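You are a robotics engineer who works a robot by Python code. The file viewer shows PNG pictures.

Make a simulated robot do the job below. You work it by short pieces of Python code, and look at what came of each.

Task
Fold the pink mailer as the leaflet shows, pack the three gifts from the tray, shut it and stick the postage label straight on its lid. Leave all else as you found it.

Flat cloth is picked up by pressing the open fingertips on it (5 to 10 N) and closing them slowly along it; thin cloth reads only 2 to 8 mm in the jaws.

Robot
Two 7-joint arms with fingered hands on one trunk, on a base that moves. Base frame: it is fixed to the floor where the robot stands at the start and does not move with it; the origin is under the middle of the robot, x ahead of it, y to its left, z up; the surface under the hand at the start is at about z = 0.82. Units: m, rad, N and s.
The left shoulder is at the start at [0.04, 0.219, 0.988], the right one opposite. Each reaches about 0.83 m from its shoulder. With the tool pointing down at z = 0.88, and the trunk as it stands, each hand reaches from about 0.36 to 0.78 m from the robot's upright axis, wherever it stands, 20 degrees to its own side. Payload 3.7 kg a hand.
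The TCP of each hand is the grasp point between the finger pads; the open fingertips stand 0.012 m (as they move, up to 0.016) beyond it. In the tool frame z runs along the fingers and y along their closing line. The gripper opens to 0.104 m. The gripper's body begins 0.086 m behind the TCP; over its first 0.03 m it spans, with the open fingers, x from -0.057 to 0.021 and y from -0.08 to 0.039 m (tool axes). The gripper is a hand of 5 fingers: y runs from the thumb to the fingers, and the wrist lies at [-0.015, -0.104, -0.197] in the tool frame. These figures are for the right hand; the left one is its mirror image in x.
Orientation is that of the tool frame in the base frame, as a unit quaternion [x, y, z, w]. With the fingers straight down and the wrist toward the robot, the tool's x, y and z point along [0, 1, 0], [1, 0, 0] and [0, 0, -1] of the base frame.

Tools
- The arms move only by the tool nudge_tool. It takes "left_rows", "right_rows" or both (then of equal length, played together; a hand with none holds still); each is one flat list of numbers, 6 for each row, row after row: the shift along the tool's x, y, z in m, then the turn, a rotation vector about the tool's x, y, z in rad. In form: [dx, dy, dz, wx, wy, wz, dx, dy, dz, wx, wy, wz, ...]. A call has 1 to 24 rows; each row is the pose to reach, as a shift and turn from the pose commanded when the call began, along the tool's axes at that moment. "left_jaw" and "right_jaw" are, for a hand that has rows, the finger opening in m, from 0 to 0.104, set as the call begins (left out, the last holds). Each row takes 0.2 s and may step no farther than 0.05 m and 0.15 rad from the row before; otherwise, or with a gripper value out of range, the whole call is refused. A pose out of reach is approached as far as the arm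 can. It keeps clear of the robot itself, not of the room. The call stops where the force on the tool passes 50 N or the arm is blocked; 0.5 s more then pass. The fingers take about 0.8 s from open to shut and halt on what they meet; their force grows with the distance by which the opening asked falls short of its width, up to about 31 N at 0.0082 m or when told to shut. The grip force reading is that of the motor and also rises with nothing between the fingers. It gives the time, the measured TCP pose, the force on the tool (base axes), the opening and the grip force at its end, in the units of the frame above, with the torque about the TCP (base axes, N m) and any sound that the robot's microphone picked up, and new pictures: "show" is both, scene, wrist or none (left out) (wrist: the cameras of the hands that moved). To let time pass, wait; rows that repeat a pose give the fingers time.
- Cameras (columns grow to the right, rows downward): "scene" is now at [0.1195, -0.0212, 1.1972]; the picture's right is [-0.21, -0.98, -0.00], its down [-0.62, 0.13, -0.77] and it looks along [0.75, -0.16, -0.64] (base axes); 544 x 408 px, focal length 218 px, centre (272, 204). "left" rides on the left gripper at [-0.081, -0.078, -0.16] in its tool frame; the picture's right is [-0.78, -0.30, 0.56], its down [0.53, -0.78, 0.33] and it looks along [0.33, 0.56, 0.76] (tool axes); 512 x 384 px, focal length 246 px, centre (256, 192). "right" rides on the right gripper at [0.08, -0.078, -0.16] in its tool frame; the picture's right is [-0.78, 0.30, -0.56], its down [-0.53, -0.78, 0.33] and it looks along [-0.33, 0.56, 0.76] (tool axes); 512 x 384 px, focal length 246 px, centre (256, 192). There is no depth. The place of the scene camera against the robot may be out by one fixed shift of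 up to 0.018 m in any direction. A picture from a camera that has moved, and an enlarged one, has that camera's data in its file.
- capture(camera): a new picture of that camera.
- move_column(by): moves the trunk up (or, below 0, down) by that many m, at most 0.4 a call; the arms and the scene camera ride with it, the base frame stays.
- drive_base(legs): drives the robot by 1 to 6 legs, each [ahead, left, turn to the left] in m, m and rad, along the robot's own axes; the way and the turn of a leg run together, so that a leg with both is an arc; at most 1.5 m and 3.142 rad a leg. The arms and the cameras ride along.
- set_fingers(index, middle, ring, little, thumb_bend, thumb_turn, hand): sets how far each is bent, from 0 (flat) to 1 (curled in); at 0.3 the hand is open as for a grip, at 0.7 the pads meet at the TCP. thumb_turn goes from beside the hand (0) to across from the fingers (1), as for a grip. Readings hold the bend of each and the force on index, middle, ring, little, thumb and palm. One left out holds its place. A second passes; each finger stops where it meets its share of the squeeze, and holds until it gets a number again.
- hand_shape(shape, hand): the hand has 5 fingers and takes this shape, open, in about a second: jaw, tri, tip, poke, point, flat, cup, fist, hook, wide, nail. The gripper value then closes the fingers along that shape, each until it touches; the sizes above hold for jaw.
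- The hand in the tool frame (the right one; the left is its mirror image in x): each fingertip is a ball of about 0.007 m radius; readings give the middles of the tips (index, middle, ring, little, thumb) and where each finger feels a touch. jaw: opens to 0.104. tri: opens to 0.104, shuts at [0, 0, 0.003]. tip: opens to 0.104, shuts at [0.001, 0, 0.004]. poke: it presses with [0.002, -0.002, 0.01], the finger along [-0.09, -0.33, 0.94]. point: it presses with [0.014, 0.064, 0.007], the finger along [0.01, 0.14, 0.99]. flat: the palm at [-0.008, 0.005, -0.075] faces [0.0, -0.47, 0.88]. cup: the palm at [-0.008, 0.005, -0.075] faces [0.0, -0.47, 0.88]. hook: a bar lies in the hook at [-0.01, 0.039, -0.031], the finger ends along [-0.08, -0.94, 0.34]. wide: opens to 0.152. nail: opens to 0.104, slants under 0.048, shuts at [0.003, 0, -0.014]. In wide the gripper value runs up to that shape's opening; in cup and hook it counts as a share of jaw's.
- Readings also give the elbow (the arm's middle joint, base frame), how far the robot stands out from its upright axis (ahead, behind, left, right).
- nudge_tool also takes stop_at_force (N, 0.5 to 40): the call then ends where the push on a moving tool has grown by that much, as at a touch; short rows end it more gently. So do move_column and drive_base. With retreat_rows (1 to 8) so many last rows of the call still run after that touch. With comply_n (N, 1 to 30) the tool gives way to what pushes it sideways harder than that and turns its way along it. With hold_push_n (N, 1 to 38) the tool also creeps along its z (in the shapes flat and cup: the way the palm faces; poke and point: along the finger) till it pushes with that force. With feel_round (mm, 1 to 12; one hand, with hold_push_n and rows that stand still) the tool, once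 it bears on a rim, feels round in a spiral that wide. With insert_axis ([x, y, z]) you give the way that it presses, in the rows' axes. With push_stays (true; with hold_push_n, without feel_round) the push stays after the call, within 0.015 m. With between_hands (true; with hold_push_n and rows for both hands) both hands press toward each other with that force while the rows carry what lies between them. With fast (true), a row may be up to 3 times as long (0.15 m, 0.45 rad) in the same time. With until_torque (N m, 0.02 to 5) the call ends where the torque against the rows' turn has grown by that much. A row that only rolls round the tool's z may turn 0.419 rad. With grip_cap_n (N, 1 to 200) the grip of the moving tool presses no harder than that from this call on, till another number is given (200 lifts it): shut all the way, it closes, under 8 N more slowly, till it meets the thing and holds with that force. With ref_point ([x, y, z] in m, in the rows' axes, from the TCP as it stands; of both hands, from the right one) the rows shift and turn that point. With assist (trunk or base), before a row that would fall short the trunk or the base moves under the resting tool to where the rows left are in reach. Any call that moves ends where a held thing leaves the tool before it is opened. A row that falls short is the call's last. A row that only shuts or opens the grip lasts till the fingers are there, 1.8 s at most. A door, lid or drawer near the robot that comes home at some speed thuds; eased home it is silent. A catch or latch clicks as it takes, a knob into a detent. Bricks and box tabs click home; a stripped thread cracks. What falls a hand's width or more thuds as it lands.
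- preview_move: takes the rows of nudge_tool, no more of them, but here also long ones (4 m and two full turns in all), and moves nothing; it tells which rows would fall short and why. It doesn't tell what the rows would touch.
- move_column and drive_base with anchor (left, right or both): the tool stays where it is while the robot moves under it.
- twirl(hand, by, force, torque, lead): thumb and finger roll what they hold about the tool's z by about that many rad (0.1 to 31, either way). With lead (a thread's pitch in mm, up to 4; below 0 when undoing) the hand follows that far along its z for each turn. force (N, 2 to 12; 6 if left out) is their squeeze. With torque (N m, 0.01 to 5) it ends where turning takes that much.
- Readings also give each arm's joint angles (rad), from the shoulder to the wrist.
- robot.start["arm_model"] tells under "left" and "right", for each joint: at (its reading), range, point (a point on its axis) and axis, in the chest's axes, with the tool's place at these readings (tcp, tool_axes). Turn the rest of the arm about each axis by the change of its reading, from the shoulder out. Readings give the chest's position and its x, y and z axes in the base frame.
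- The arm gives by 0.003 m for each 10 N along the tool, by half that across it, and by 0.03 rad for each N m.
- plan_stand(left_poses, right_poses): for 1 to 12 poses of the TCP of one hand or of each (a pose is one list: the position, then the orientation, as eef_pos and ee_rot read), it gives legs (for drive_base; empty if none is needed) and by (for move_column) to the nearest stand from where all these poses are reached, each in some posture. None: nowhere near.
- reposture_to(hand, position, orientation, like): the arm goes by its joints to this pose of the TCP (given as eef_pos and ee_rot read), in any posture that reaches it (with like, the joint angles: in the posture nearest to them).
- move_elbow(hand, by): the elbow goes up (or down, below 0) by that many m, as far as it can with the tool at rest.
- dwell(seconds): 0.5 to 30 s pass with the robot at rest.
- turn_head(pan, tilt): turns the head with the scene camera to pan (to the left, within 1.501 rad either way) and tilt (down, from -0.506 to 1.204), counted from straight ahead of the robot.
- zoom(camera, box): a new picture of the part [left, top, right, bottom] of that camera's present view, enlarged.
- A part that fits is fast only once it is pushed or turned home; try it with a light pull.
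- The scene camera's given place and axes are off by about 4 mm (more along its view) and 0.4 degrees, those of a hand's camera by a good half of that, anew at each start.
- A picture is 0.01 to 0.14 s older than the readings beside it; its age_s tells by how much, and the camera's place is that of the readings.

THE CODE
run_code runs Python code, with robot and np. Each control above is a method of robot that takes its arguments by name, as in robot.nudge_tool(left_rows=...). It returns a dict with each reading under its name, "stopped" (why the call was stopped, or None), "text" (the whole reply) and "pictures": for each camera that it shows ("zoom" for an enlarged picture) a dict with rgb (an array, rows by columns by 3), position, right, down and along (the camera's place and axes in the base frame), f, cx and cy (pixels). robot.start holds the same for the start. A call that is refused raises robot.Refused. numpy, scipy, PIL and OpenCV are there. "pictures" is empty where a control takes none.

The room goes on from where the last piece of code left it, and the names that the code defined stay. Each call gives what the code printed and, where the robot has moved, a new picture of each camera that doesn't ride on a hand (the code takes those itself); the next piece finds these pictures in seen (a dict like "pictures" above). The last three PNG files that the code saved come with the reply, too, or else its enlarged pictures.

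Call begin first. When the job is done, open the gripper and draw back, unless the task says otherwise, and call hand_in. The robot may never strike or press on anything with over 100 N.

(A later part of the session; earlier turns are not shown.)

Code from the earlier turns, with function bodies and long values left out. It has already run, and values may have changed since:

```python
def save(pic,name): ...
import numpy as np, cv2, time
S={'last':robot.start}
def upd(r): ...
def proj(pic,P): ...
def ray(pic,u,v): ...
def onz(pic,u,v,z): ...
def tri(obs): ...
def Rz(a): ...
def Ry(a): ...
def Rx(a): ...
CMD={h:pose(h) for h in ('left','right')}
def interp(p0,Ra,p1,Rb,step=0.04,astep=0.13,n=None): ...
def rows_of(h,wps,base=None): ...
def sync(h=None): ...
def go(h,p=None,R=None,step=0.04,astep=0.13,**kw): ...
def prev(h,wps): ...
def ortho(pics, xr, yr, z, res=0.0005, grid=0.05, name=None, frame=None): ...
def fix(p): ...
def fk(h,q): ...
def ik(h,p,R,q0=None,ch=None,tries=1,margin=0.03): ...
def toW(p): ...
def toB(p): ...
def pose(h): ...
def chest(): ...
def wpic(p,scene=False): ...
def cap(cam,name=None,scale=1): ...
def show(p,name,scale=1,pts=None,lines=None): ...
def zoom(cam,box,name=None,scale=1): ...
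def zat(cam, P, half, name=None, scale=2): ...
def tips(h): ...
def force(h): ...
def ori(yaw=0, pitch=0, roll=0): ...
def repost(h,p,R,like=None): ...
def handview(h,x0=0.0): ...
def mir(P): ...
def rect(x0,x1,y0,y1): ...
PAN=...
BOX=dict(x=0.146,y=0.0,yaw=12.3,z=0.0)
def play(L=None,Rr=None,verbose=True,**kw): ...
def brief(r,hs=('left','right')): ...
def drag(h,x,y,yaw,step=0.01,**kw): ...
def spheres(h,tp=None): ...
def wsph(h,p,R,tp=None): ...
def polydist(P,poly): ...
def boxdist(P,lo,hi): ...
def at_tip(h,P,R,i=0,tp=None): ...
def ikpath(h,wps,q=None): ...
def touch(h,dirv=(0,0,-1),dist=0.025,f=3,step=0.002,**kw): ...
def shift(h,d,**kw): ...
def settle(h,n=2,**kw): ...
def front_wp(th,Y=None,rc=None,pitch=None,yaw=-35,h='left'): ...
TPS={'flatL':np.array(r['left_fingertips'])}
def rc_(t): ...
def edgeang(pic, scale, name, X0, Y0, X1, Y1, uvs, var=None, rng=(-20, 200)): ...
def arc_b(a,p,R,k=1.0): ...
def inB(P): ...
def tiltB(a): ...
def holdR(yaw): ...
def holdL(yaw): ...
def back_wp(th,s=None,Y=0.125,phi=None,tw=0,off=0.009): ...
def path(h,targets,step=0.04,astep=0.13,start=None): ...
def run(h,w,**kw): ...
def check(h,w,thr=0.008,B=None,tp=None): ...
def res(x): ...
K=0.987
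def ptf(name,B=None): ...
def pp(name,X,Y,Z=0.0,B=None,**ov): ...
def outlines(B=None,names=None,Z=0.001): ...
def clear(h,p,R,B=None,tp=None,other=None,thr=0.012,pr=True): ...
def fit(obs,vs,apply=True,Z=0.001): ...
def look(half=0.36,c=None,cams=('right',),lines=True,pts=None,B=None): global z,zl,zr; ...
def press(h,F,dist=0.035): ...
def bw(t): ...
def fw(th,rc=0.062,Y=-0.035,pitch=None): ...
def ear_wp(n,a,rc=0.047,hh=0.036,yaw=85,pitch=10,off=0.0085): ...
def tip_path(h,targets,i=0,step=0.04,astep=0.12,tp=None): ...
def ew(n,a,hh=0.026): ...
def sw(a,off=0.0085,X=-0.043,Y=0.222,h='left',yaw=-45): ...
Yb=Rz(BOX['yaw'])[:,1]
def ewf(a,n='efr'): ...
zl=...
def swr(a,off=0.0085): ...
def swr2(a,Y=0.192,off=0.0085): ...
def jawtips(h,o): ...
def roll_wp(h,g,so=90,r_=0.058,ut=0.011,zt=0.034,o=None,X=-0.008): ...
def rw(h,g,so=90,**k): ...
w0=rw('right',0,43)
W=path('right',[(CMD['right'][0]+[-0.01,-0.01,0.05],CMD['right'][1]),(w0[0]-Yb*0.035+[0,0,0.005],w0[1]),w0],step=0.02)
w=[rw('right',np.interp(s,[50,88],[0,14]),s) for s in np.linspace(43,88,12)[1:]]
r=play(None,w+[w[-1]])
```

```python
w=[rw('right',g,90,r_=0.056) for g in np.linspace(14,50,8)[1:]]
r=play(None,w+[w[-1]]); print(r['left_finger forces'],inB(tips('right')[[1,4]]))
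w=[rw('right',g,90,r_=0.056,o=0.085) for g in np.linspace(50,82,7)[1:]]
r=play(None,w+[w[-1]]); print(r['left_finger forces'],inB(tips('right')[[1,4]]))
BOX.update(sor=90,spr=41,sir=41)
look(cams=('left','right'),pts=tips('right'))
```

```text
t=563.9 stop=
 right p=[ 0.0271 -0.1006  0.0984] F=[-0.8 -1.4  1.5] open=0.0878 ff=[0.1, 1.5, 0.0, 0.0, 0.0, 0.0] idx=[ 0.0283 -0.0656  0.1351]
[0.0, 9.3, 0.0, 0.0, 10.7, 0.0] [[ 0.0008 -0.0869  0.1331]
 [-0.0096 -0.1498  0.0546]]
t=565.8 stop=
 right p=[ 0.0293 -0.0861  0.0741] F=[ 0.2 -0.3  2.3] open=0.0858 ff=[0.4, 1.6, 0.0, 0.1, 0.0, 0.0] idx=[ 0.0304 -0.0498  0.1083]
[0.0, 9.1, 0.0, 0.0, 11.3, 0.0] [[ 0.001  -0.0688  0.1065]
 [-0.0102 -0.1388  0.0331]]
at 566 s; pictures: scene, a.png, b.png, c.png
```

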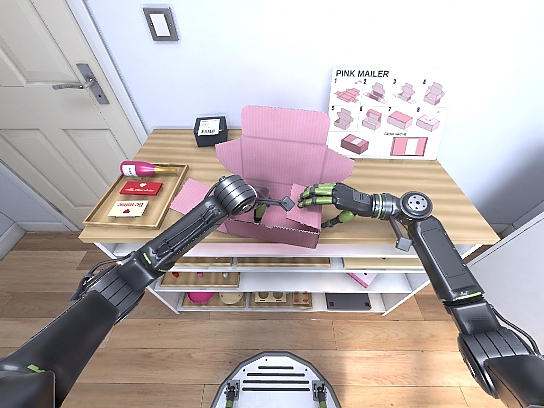

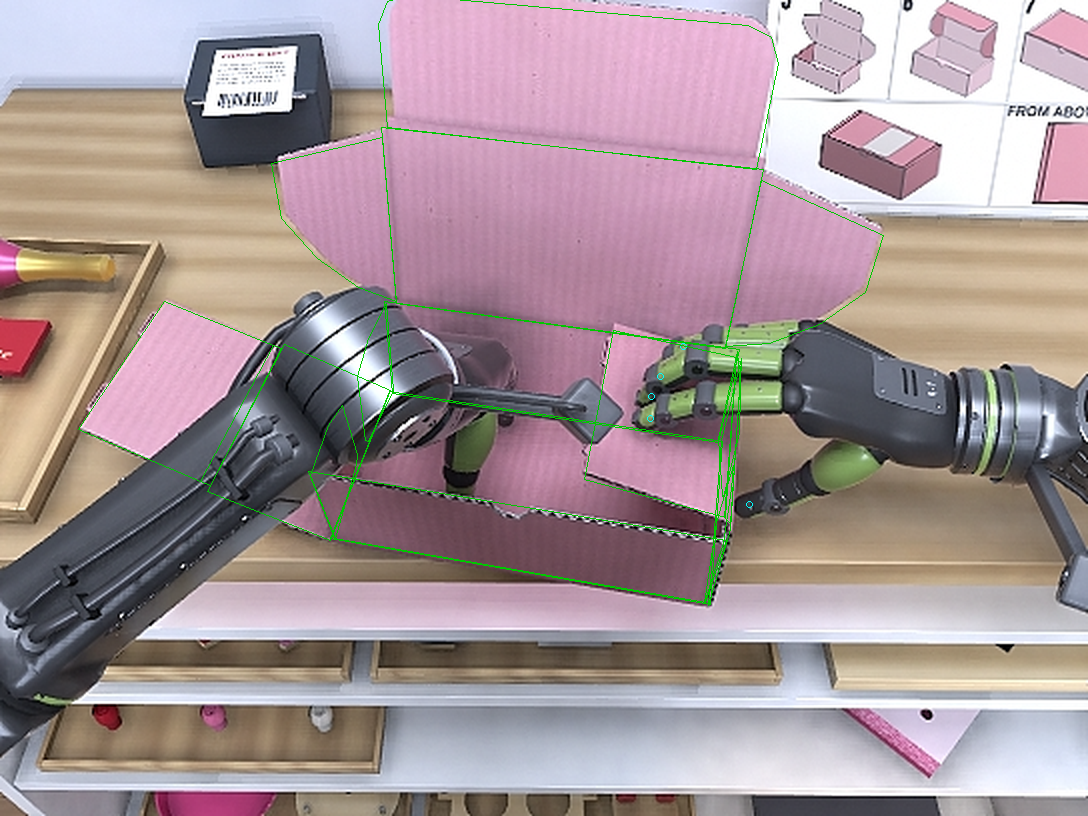

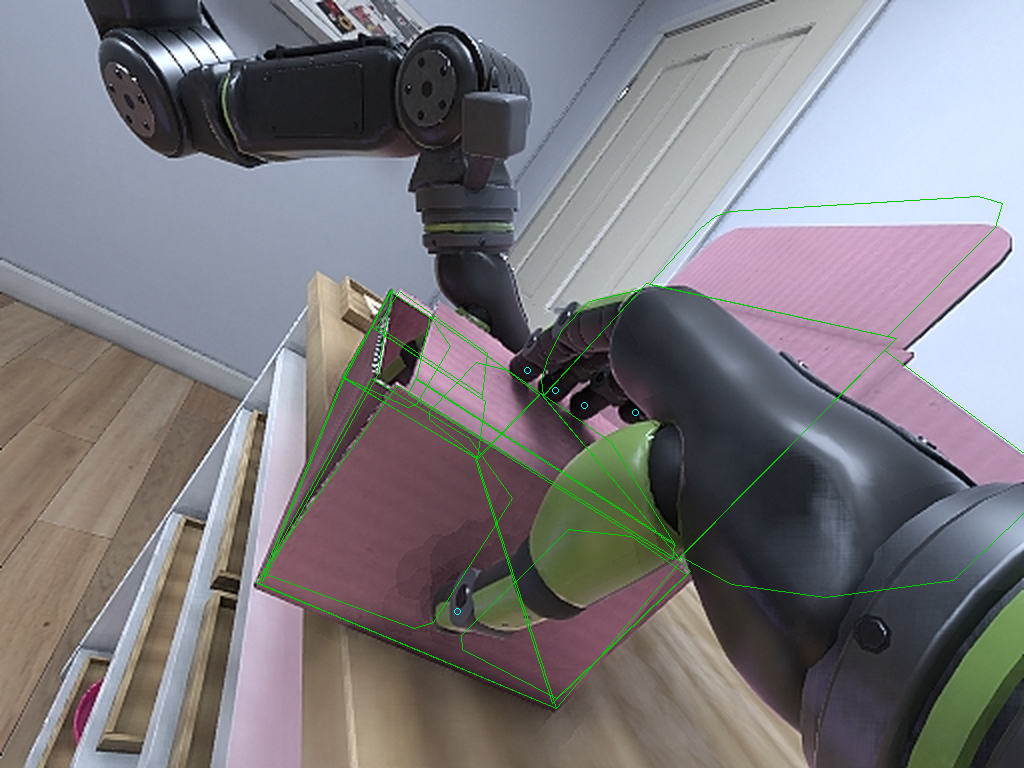

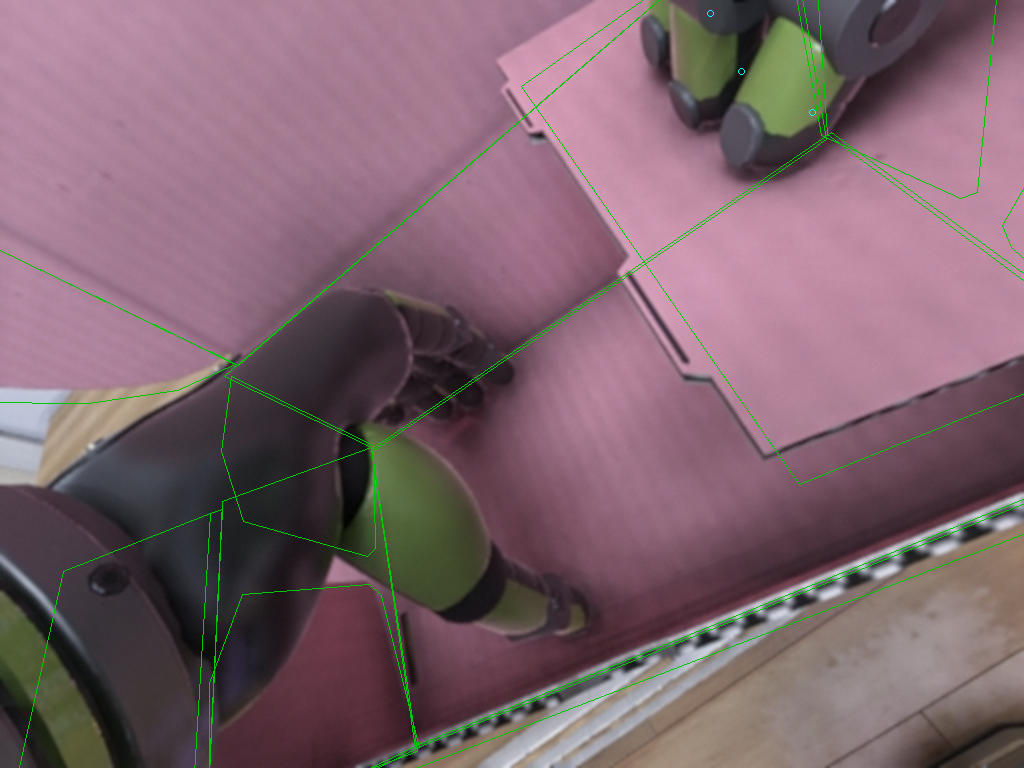

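```python
import inspect
print(BOX)
print(pose('right'), pose('left'))
print(force('right'), force('left'))
look()
```

```text
{'x': 0.05956994848083991, 'y': 0.01585491331133522, 'yaw': -10.823849838360513, 'z': 0.0015, 'f': 84, 'b': 82.5, 'lid': 1.7242137628818208, 'ebl': 89, 'efl': 87, 'sol': 23.158468313465644, 'ebr': 85, 'efr': 87, 'sor': 90, 'spr': 41, 'sir': 41}
(array([ 0.0293, -0.0861,  0.0741]), array([[-0.9816,  0.1309,  0.139 ],
       [ 0.1909,  0.6703,  0.7171],
       [ 0.0007,  0.7304, -0.683 ]])) (array([0.0699, 0.0524, 0.0132]), array([[ 0.191 ,  0.9816,  0.0074],
       [ 0.9811, -0.1907, -0.0314],
       [-0.0295,  0.0133, -0.9995]]))
[ 0.1512 -0.3273  2.3   ] [-0.494   0.0774 19.4   ]
at 566 s; pictures: a.png, b.png
```

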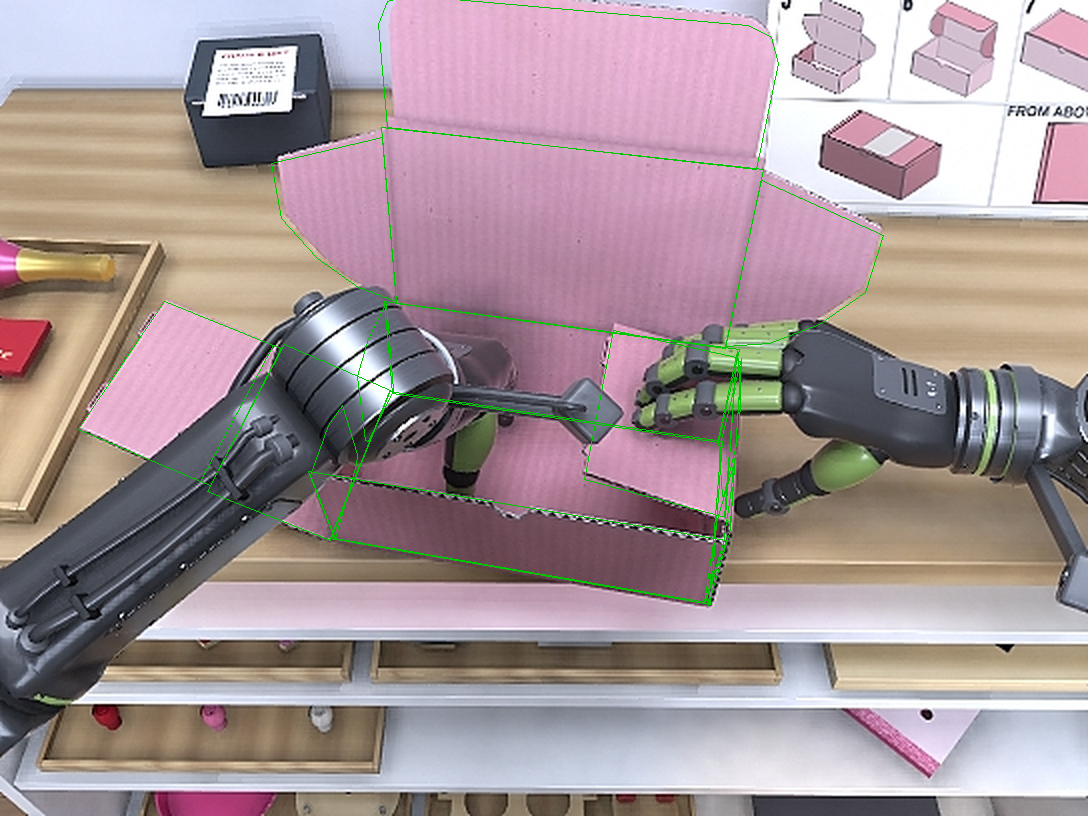

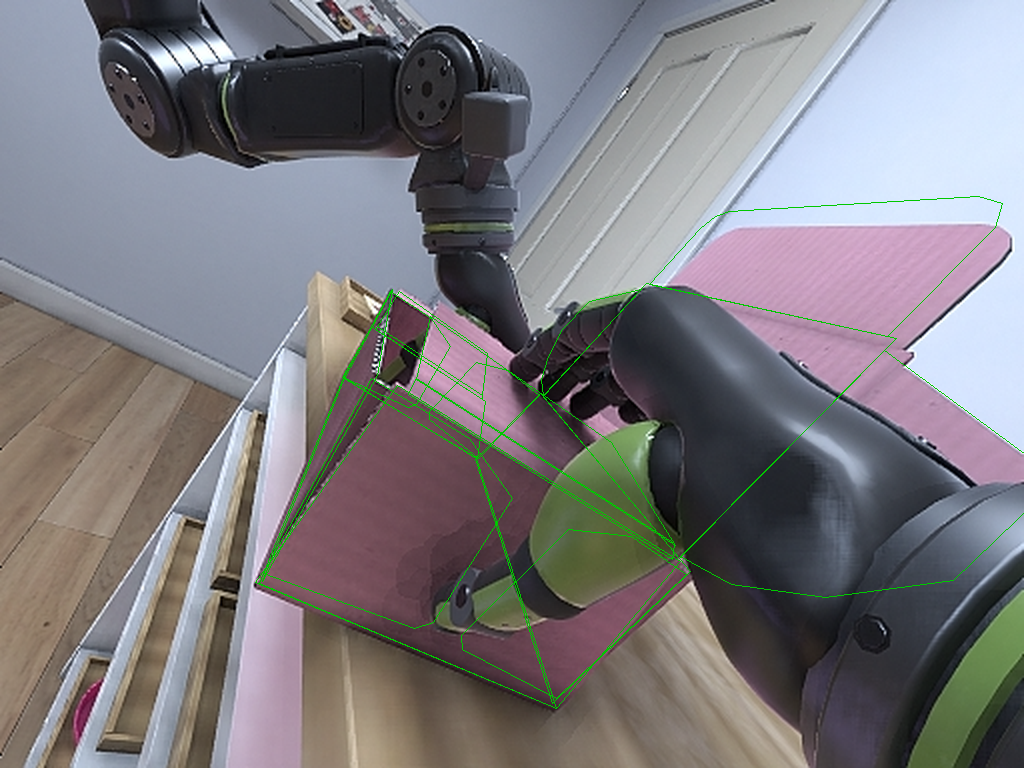

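```python
for g in [95,110,125]:
    p,R,o,pitch,ov=roll_wp('right',g)
    print(g,p,o,pitch)
    r=go('right',p,R,step=0.006,right_jaw=float(o))
    print(inB(tips('right')))
    if r['bad']: break
BOX.update(ov)
look()
```

```text
95 [ 0.0331 -0.0801  0.0676] 0.07814264834746978 37.898390910440405
t=566.7 stop=
 right p=[ 0.0303 -0.0837  0.0691] F=[ 0.  -0.5  1.4] open=0.0821 ff=[1.9, 0.0, 0.0, 0.0, 0.0, 0.0] idx=[ 0.0319 -0.045   0.0944]
[[-0.0158 -0.065   0.0929]
 [ 0.0005 -0.0618  0.0945]
 [ 0.0166 -0.0684  0.0934]
 [ 0.033  -0.0761  0.1046]
 [-0.0097 -0.1348  0.038 ]]
110 [ 0.0331 -0.0798  0.06  ] 0.06892829754281327 29.626448425857724
t=567.6 stop=
 right p=[ 0.0295 -0.0824  0.0614] F=[-0.2 -0.4  2. ] open=0.0797 ff=[2.0, 0.0, 0.1, 0.1, 0.0, 0.0] idx=[ 0.0311 -0.042   0.0795]
[[-0.0171 -0.0622  0.078 ]
 [-0.0003 -0.0598  0.0791]
 [ 0.0169 -0.0668  0.0802]
 [ 0.0318 -0.0713  0.0922]
 [-0.0112 -0.137   0.036 ]]
125 [ 0.0328 -0.0815  0.0527] 0.058406203992726766 21.154963598540853
t=568.5 stop=
 right p=[ 0.0305 -0.0832  0.0547] F=[0.8 0.1 3.1] open=0.0558 ff=[2.1, 0.0, 0.4, 0.1, 0.4, 0.0] idx=[ 0.0315 -0.0488  0.0643]
[[-0.0154 -0.0687  0.0628]
 [ 0.0015 -0.0668  0.0636]
 [ 0.0174 -0.0725  0.0657]
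 [ 0.0347 -0.0758  0.0767]
 [-0.0096 -0.133   0.0381]]
at 569 s; pictures: scene, a.png, b.png
```

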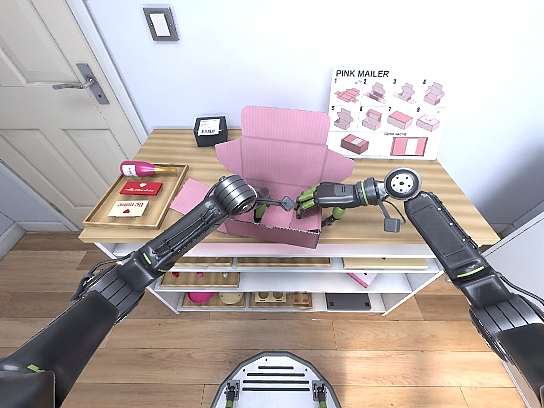

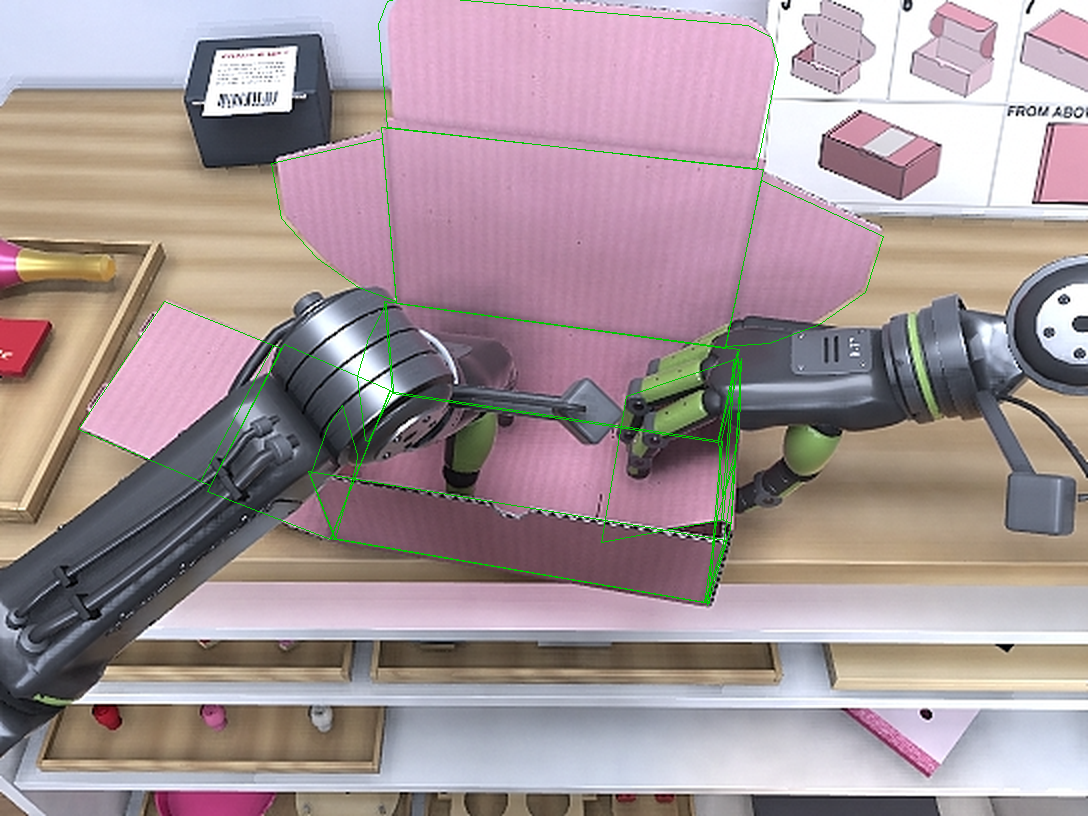

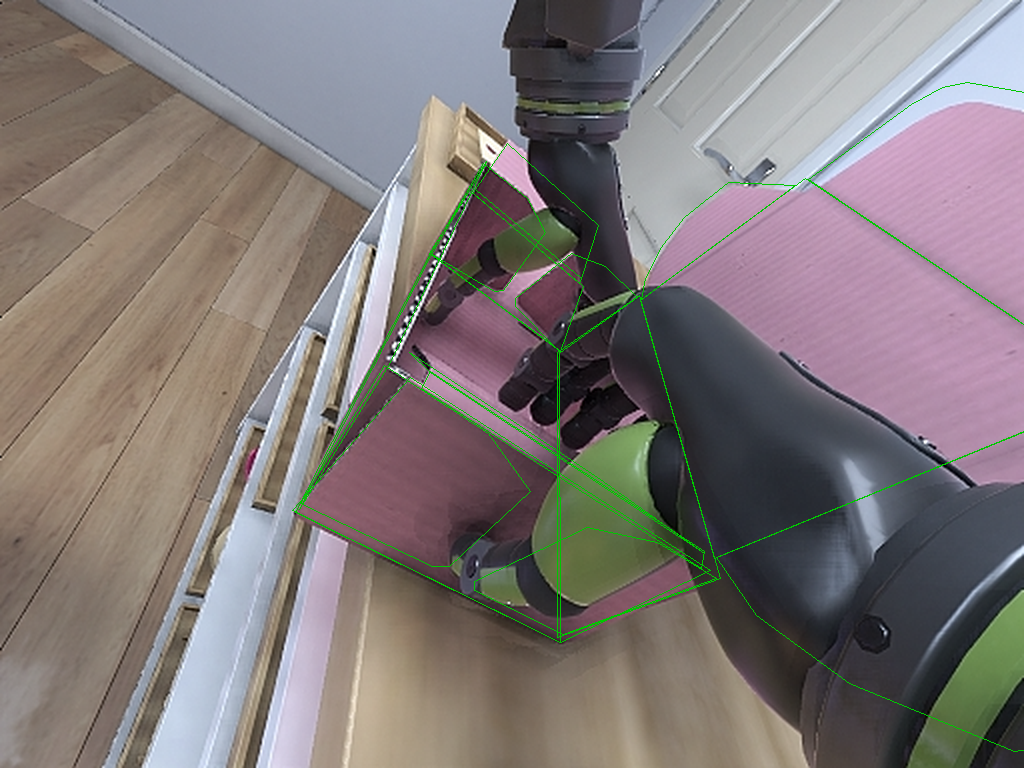

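```python
for g in [140,155,168]:
    p,R,o,pitch,ov=roll_wp('right',g)
    print(g,p,o,pitch)
    r=go('right',p,R,step=0.005,right_jaw=float(o))
    r=settle('right',1)
    print(inB(tips('right')))
    if r['bad'] or np.linalg.norm(force('right'))>15: break
BOX.update(ov)
look(half=0.25,cams=('right','left'),lines=False)
```

```text
140 [ 0.0322 -0.0849  0.0461] 0.04676538821623277 12.346089545802364
t=569.5 stop=
 right p=[ 0.0288 -0.0884  0.0475] F=[0.  0.1 2.4] open=0.0460 ff=[2.3, 0.9, 0.1, 0.1, 1.3, 0.0] idx=[ 0.029  -0.0559  0.0508]
t=570.3 stop=
 right p=[ 0.0286 -0.0887  0.0475] F=[ 0.2 -0.   2.4] open=0.0409 ff=[1.7, 1.0, 0.1, 0.0, 1.3, 0.0] idx=[ 0.0287 -0.0579  0.0498]
[[-0.0164 -0.0783  0.0483]
 [ 0.0001 -0.0782  0.0488]
 [ 0.0153 -0.0783  0.0523]
 [ 0.032  -0.0845  0.0627]
 [-0.0112 -0.133   0.0375]]
155 [ 0.0312 -0.0897  0.0408] 0.034223766074149335 2.911017258225195
t=571.2 stop=
 right p=[ 0.0289 -0.0908  0.0442] F=[-0.5  0.5  4.2] open=0.0365 ff=[7.0, 3.9, 0.2, 0.0, 7.9, 0.2] idx=[ 0.0278 -0.0641  0.0422]
t=571.9 stop=
 right p=[ 0.029  -0.0905  0.0443] F=[-0.9  2.1  4.9] open=0.0358 ff=[4.6, 3.1, 0.2, 0.0, 3.6, 0.1] idx=[ 0.0278 -0.0638  0.0424]
[[-0.0163 -0.0842  0.0409]
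 [ 0.0005 -0.0845  0.0414]
 [ 0.0166 -0.0842  0.0443]
 [ 0.0325 -0.087   0.0561]
 [-0.01   -0.13    0.0402]]
168 [ 0.0303 -0.0949  0.0369] 0.02282569584014891 -5.0
t=572.8 stop=
 right p=[ 0.0291 -0.0919  0.0432] F=[ 2.7  4.7 10. ] open=0.0297 ff=[16.0, 10.4, 2.1, 0.0, 18.8, 0.0] idx=[ 0.0269 -0.0687  0.0393]
t=573.5 stop=
 right p=[ 0.0288 -0.0921  0.0433] F=[ 2.4  4.5 10.2] open=0.0284 ff=[15.6, 11.3, 2.6, 0.0, 20.3, 0.0] idx=[ 0.0278 -0.0689  0.0396]
[[-0.0153 -0.0892  0.0381]
 [ 0.0009 -0.0867  0.0371]
 [ 0.0169 -0.09    0.0405]
 [ 0.032  -0.0894  0.0533]
 [-0.0099 -0.1299  0.0396]]
at 573 s; pictures: scene, a.png, b.png, c.png
```

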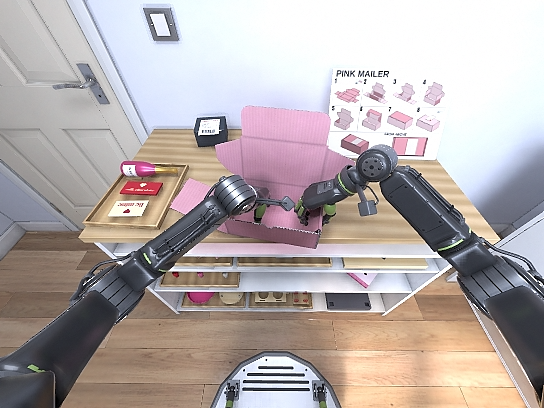

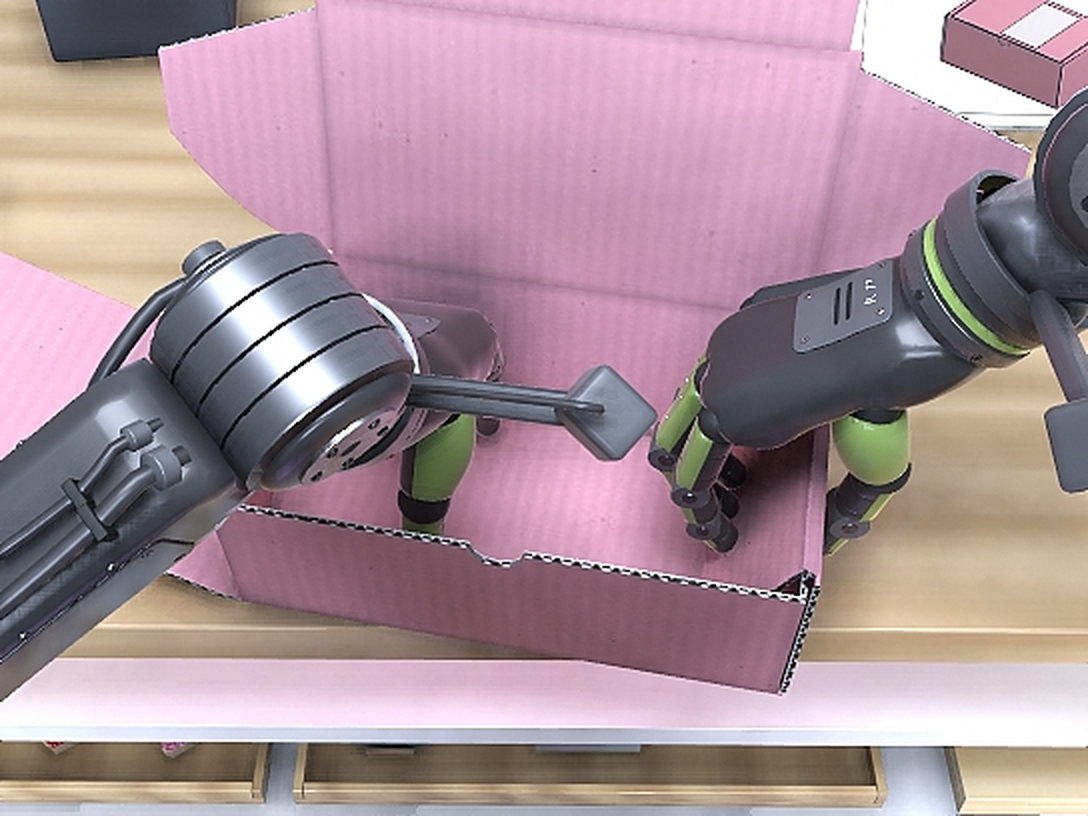

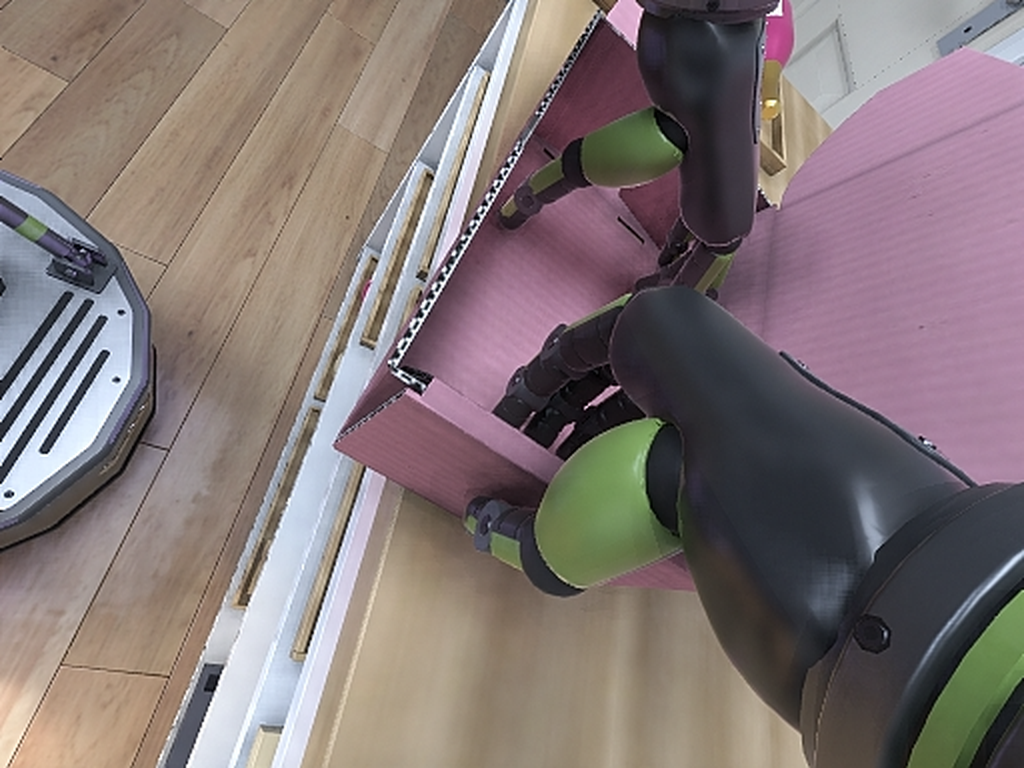

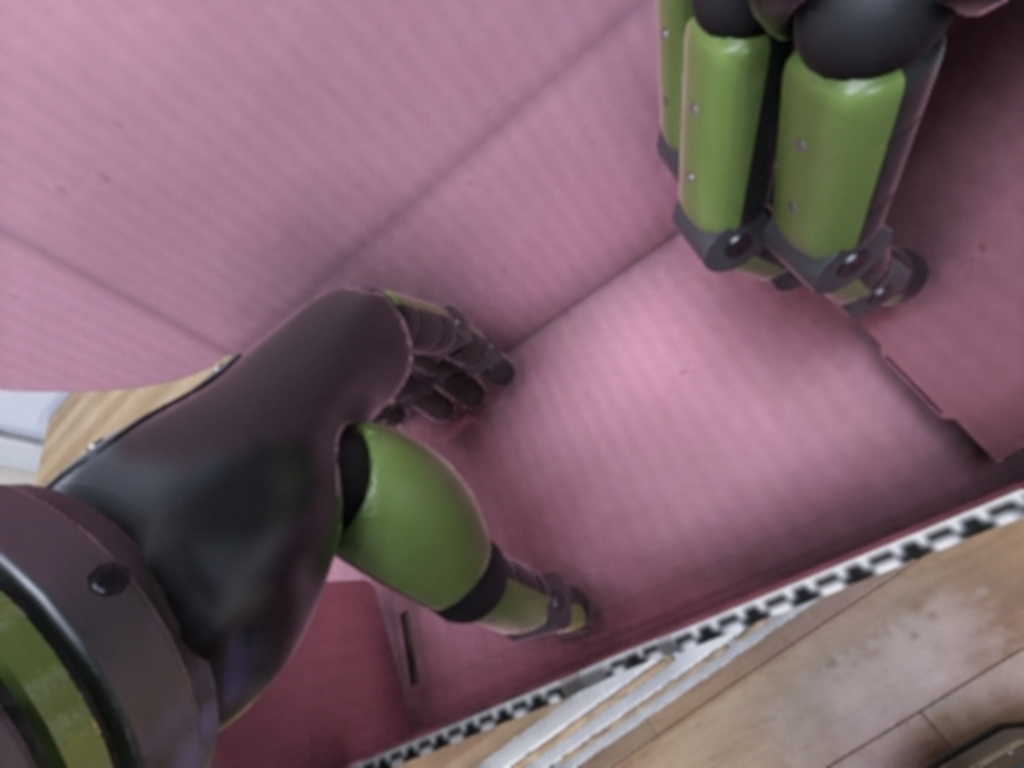

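```python
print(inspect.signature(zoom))
a=zoom('left',[392,110,512,260],'a.png',1)
b=zoom('right',[160,150,300,290],'b.png',1)
print(S['last']['text'])
```

```text
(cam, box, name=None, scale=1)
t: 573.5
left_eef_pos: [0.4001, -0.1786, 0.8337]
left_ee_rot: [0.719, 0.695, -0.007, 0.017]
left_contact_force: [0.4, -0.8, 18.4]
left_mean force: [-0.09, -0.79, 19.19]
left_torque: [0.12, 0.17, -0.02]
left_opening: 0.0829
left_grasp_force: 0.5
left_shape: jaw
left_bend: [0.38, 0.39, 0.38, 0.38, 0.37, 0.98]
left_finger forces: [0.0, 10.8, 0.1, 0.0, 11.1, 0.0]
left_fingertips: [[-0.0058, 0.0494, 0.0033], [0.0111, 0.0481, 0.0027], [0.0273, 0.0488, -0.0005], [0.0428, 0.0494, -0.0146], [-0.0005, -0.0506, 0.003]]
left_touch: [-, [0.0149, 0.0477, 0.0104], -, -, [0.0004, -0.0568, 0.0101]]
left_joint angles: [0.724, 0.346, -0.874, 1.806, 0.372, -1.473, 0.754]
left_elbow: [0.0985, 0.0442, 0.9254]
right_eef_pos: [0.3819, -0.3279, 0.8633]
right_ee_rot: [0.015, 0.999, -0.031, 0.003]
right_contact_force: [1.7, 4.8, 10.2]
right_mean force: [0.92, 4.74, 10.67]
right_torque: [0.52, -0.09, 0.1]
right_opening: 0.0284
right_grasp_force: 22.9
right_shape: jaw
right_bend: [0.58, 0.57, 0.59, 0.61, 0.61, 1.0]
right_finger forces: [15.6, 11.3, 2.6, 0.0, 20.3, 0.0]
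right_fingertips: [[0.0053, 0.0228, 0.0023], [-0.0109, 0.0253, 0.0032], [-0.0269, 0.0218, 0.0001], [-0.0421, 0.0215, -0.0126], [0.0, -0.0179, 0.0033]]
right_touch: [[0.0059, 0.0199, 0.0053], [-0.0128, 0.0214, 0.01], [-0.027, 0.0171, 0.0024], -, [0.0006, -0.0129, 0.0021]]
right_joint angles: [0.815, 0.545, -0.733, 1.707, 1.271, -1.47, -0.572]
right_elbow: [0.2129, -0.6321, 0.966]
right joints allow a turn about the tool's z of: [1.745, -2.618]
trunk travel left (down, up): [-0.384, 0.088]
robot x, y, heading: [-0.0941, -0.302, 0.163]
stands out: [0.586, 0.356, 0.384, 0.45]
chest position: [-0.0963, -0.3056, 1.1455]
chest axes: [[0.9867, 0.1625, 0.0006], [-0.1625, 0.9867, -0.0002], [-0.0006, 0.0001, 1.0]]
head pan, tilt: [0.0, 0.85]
at 573 s; pictures: a.png, b.png
```

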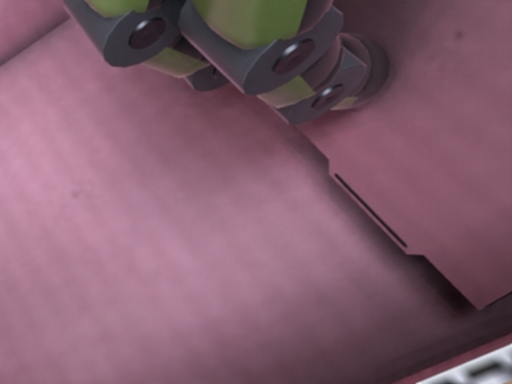

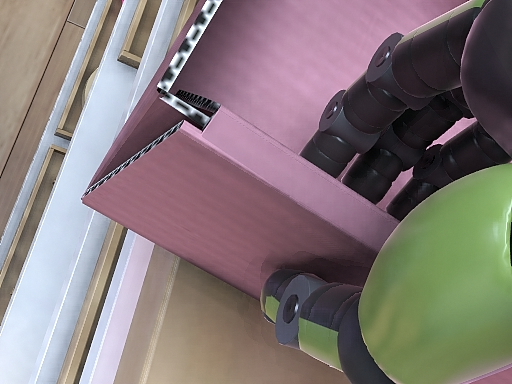

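```python
print(PAN['sir'],PAN['spr'],PAN['sor'],PAN['efr'])
B=dict(BOX,spr=78,sir=78)
L=outlines(B,['base','sir','sor','spr','f','efr'])
a=zoom('left',[312,60,512,260]); show(a,'a.png',2,lines=L)
show(b,'b.png',2,lines=L)
```

```text
('spr', (0, -0.2155), (-1, 0), [(-0.064, -0.2155), (0.064, -0.2155), (0.0615, -0.297), (-0.0615, -0.297)]) ('sor', (0, -0.209), (-1, 0), [(-0.064, -0.209), (0.064, -0.209), (0.064, -0.2155), (-0.064, -0.2155)]) ('base', (0, -0.1245), (-1, 0), [(-0.0685, -0.1245), (0.0685, -0.1245), (0.0685, -0.209), (-0.0685, -0.209)]) ('f', (0, -0.122), (-1, 0), [(-0.07, -0.122), (-0.07, -0.18), (-0.075, -0.185), (-0.133, -0.185), (-0.146, -0.16), (-0.149, -0.122)])
at 573 s; pictures: a.png, b.png
```

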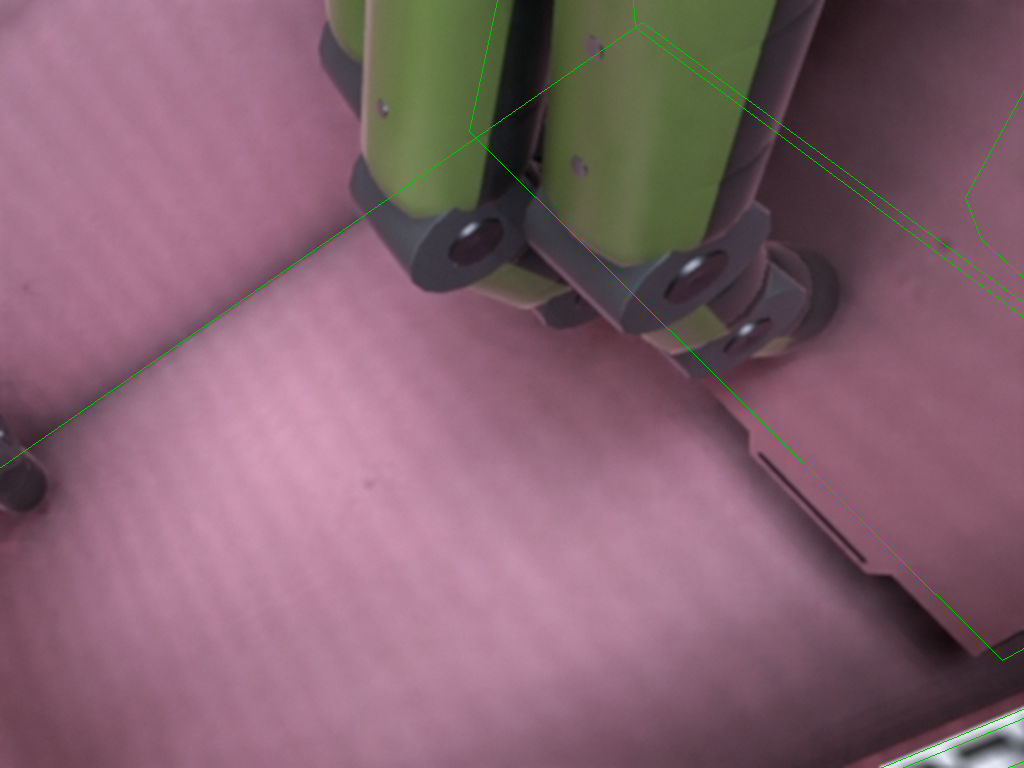

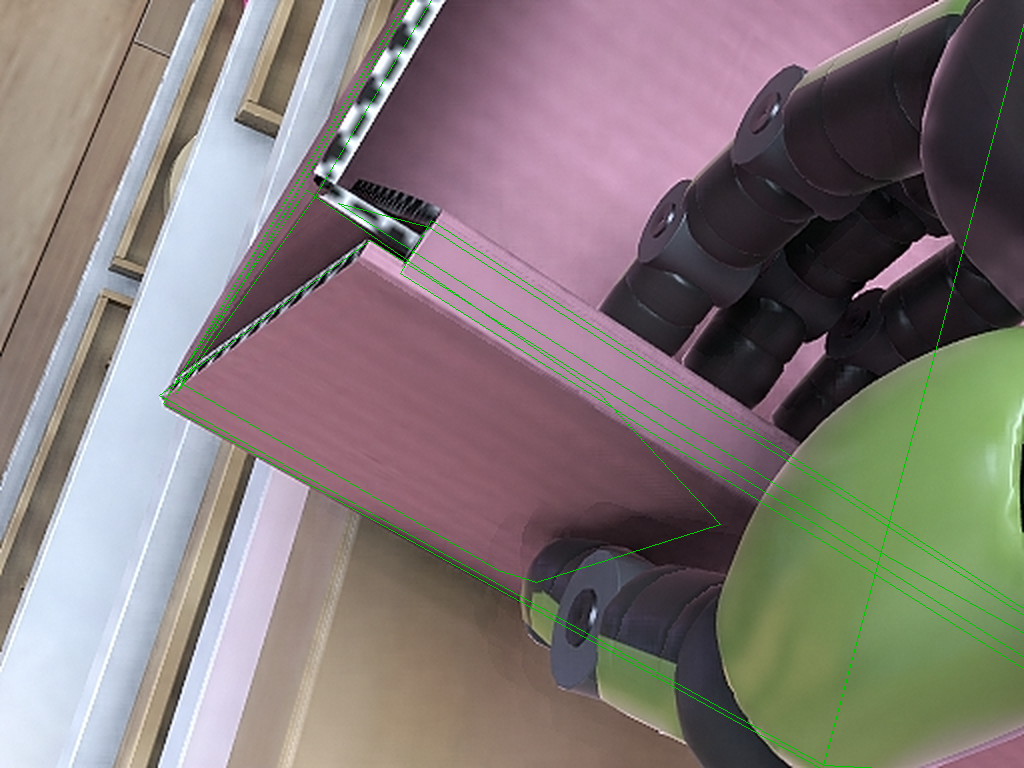

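```python
def bpose(X,Y,Z,yaw,pitch,roll=0):
    Rb,tb=ptf('base'); return Rb@np.array([X,Y,Z])+tb, ori(BOX['yaw']+yaw,pitch,roll)
print(inB(CMD['right'][0]),inB(pose('right')[0]))
p,R=bpose(-0.008,-0.1045,0.038,90,0)
r=go('right',p,R,step=0.004,right_jaw=0.042); r=settle('right',1)
print(inB(tips('right')))
p,R=bpose(-0.008,-0.1045,0.023,90,0)
r=go('right',p,R,step=0.003,stop_at_force=10); r=settle('right',1)
print(inB(tips('right')),S['last']['right_touch'])
look(half=0.25,cams=('right','left'),lines=False)
```

```text
[[-0.008  -0.1143  0.0354]] [[-0.0099 -0.1118  0.0418]]
t=574.6 stop=
 right p=[ 0.0283 -0.0871  0.0401] F=[0.7 0.5 0. ] open=0.0488 ff=[0.0, 0.5, 0.3, 0.0, 0.1, 0.0] idx=[ 0.0288 -0.0529  0.0359]
t=575.8 stop=
 right p=[ 0.0285 -0.0855  0.0404] F=[ 1.4  1.6 -0.6] open=0.0425 ff=[0.3, 0.9, 0.0, 0.0, 0.0, 0.0] idx=[ 0.0286 -0.0557  0.0358]
[[-0.017  -0.0761  0.0343]
 [-0.0002 -0.0777  0.0353]
 [ 0.0163 -0.0769  0.0391]
 [ 0.0305 -0.0752  0.0507]
 [-0.0112 -0.1336  0.0365]]
t=577.3 stop=
 right p=[ 0.0284 -0.0864  0.027 ] F=[0.1 1.8 3. ] open=0.0431 ff=[1.8, 1.2, 0.0, 0.0, 0.0, 0.1] idx=[ 0.0285 -0.0566  0.0225]
t=577.7 stop=
 right p=[ 0.0285 -0.0865  0.0265] F=[1.2 1.  2.7] open=0.0440 ff=[1.2, 1.7, 0.1, 0.0, 0.1, 0.0] idx=[ 0.0274 -0.0567  0.0226]
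[[-0.0179 -0.0773  0.0211]
 [-0.0006 -0.0773  0.0217]
 [ 0.0165 -0.0779  0.0253]
 [ 0.0306 -0.0762  0.0369]
 [-0.011  -0.1346  0.0225]] [[0.007, 0.0244, 0.0059], [-0.0104, 0.0237, 0.0062], None, None, None]
at 578 s; pictures: scene, a.png, b.png, c.png
```

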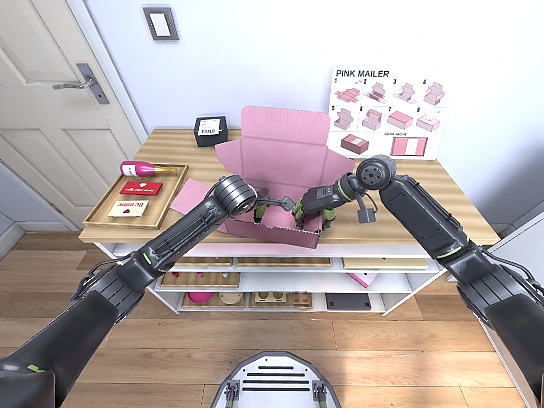

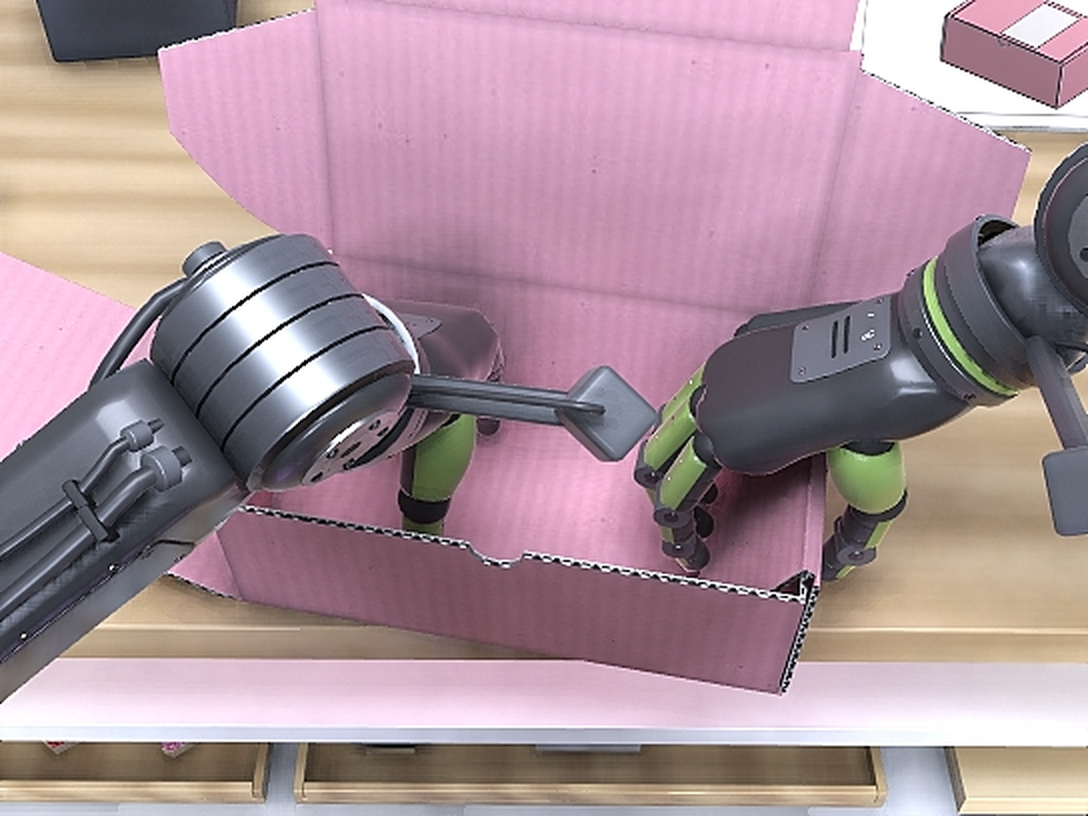

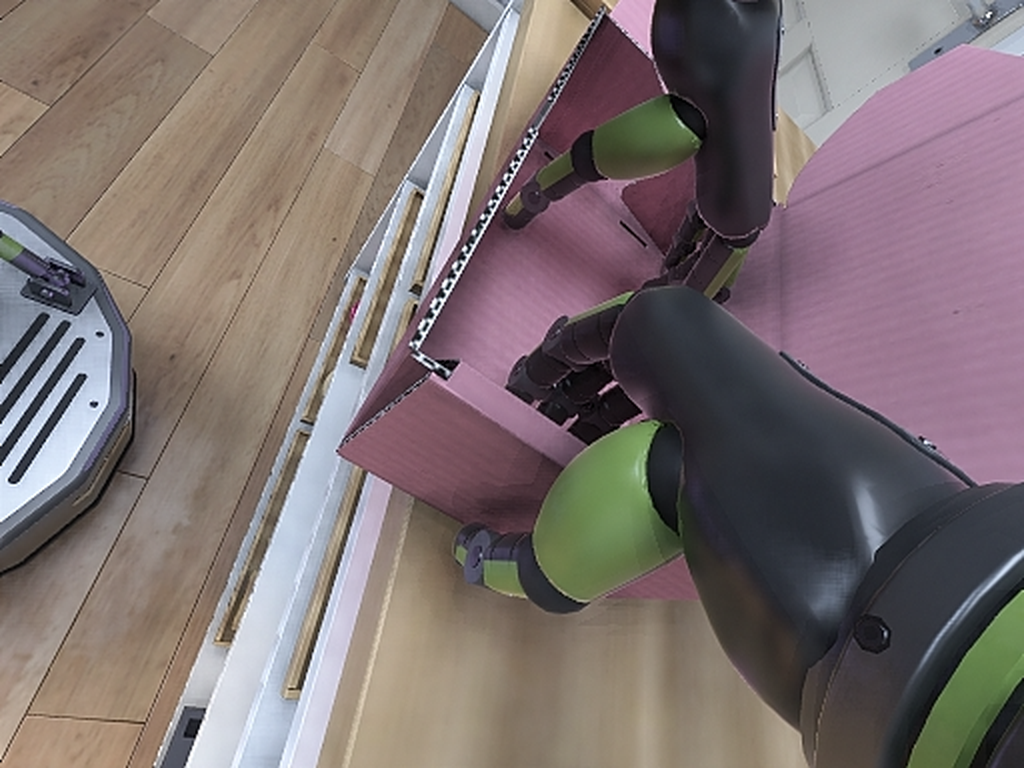

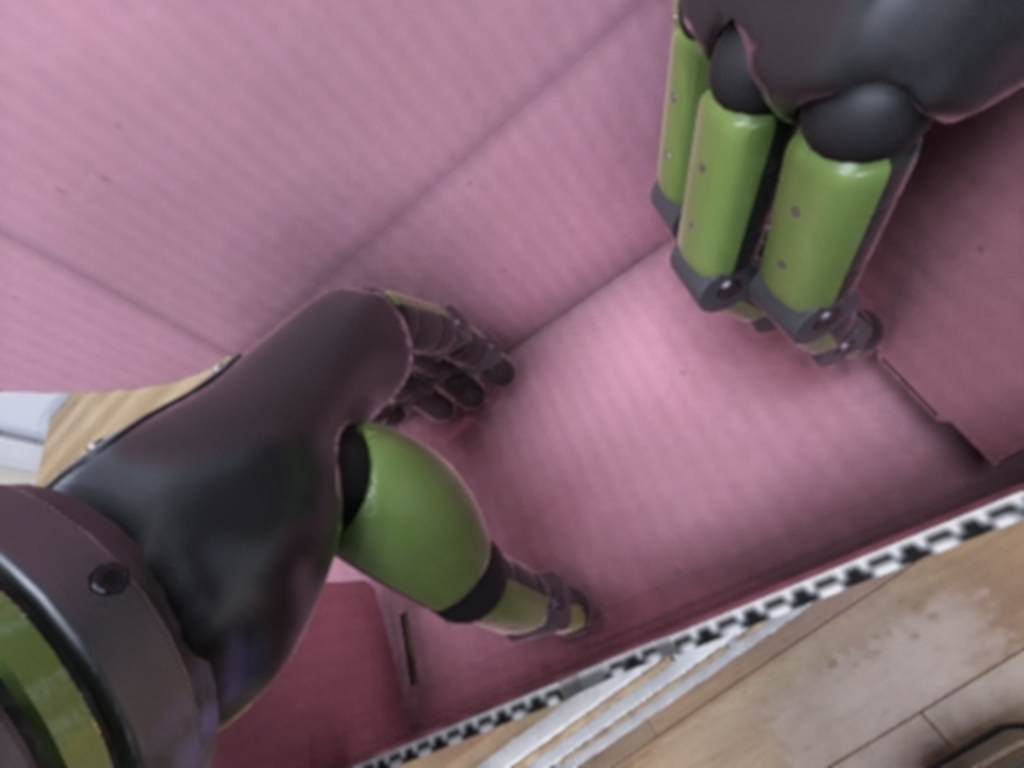

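```python
for uv in [(880,357),(940,420),(992,462)]:
    print(inB(onz(zl,uv[0]/2,uv[1]/2,0.004)) if True else 0)
for o in [0.034,0.026,0.018]:
    p,R=bpose(-0.008,-0.1315+0.0075+o/2-0.002,0.022,90,0)
    r=go('right',p,R,step=0.002,right_jaw=o); r=settle('right',2)
    print(inB(tips('right')), r['right_grasp_force'])
    if r['bad']: break
look(half=0.25,cams=('right','left'),lines=False)
```

```text
[[-0.0194 -0.0828  0.0025]]
[[-0.0427 -0.0827  0.0025]]
[[-0.0571 -0.0846  0.0025]]
t=578.8 stop=
 right p=[ 0.0285 -0.0906  0.0253] F=[1.7 4.8 2.3] open=0.0349 ff=[6.6, 4.6, 2.4, 0.0, 9.1, 0.0] idx=[ 0.0271 -0.0638  0.0209]
t=579.7 stop=
 right p=[ 0.0266 -0.0902  0.025 ] F=[2.9 5.6 2.3] open=0.0363 ff=[3.9, 3.1, 1.7, 0.0, 2.6, 0.0] idx=[ 0.026  -0.063   0.0212]
[[-0.0182 -0.0837  0.0197]
 [-0.0012 -0.0834  0.02  ]
 [ 0.0153 -0.0843  0.023 ]
 [ 0.0297 -0.0873  0.0353]
 [-0.0128 -0.1322  0.0214]] 9.6
t=580.8 stop=
 right p=[ 0.0282 -0.0921  0.0251] F=[3.7 7.6 1.4] open=0.0289 ff=[11.4, 8.4, 3.4, 0.2, 15.9, 0.0] idx=[ 0.0271 -0.0671  0.0211]
t=581.4 stop=
 right p=[ 0.0281 -0.0919  0.0252] F=[4.4 7.7 0.6] open=0.0309 ff=[10.4, 6.9, 2.6, 0.1, 13.0, 0.1] idx=[ 0.027  -0.0669  0.0212]
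[[-0.0164 -0.0874  0.0197]
 [-0.0001 -0.0861  0.0201]
 [ 0.0159 -0.0882  0.0238]
 [ 0.0316 -0.091   0.0356]
 [-0.0101 -0.1298  0.0219]] 20.3
t=582.2 stop=
 right p=[ 0.0264 -0.096   0.0242] F=[ 3.2 10.7  1.4] open=0.0275 ff=[17.3, 10.9, 4.0, 1.8, 24.1, 0.1] idx=[ 0.0259 -0.0706  0.0204]
t=582.7 stop=
 right p=[ 0.0266 -0.0959  0.0242] F=[ 2.9 10.6  1.6] open=0.0275 ff=[16.8, 11.3, 3.7, 2.5, 24.6, 0.0] idx=[ 0.0247 -0.07    0.0211]
[[-0.0181 -0.0908  0.0196]
 [-0.0003 -0.0911  0.0187]
 [ 0.015  -0.0923  0.0228]
 [ 0.0302 -0.0966  0.0348]
 [-0.0112 -0.1334  0.0209]] 30.9
at 583 s; pictures: scene, a.png, b.png, c.png
```

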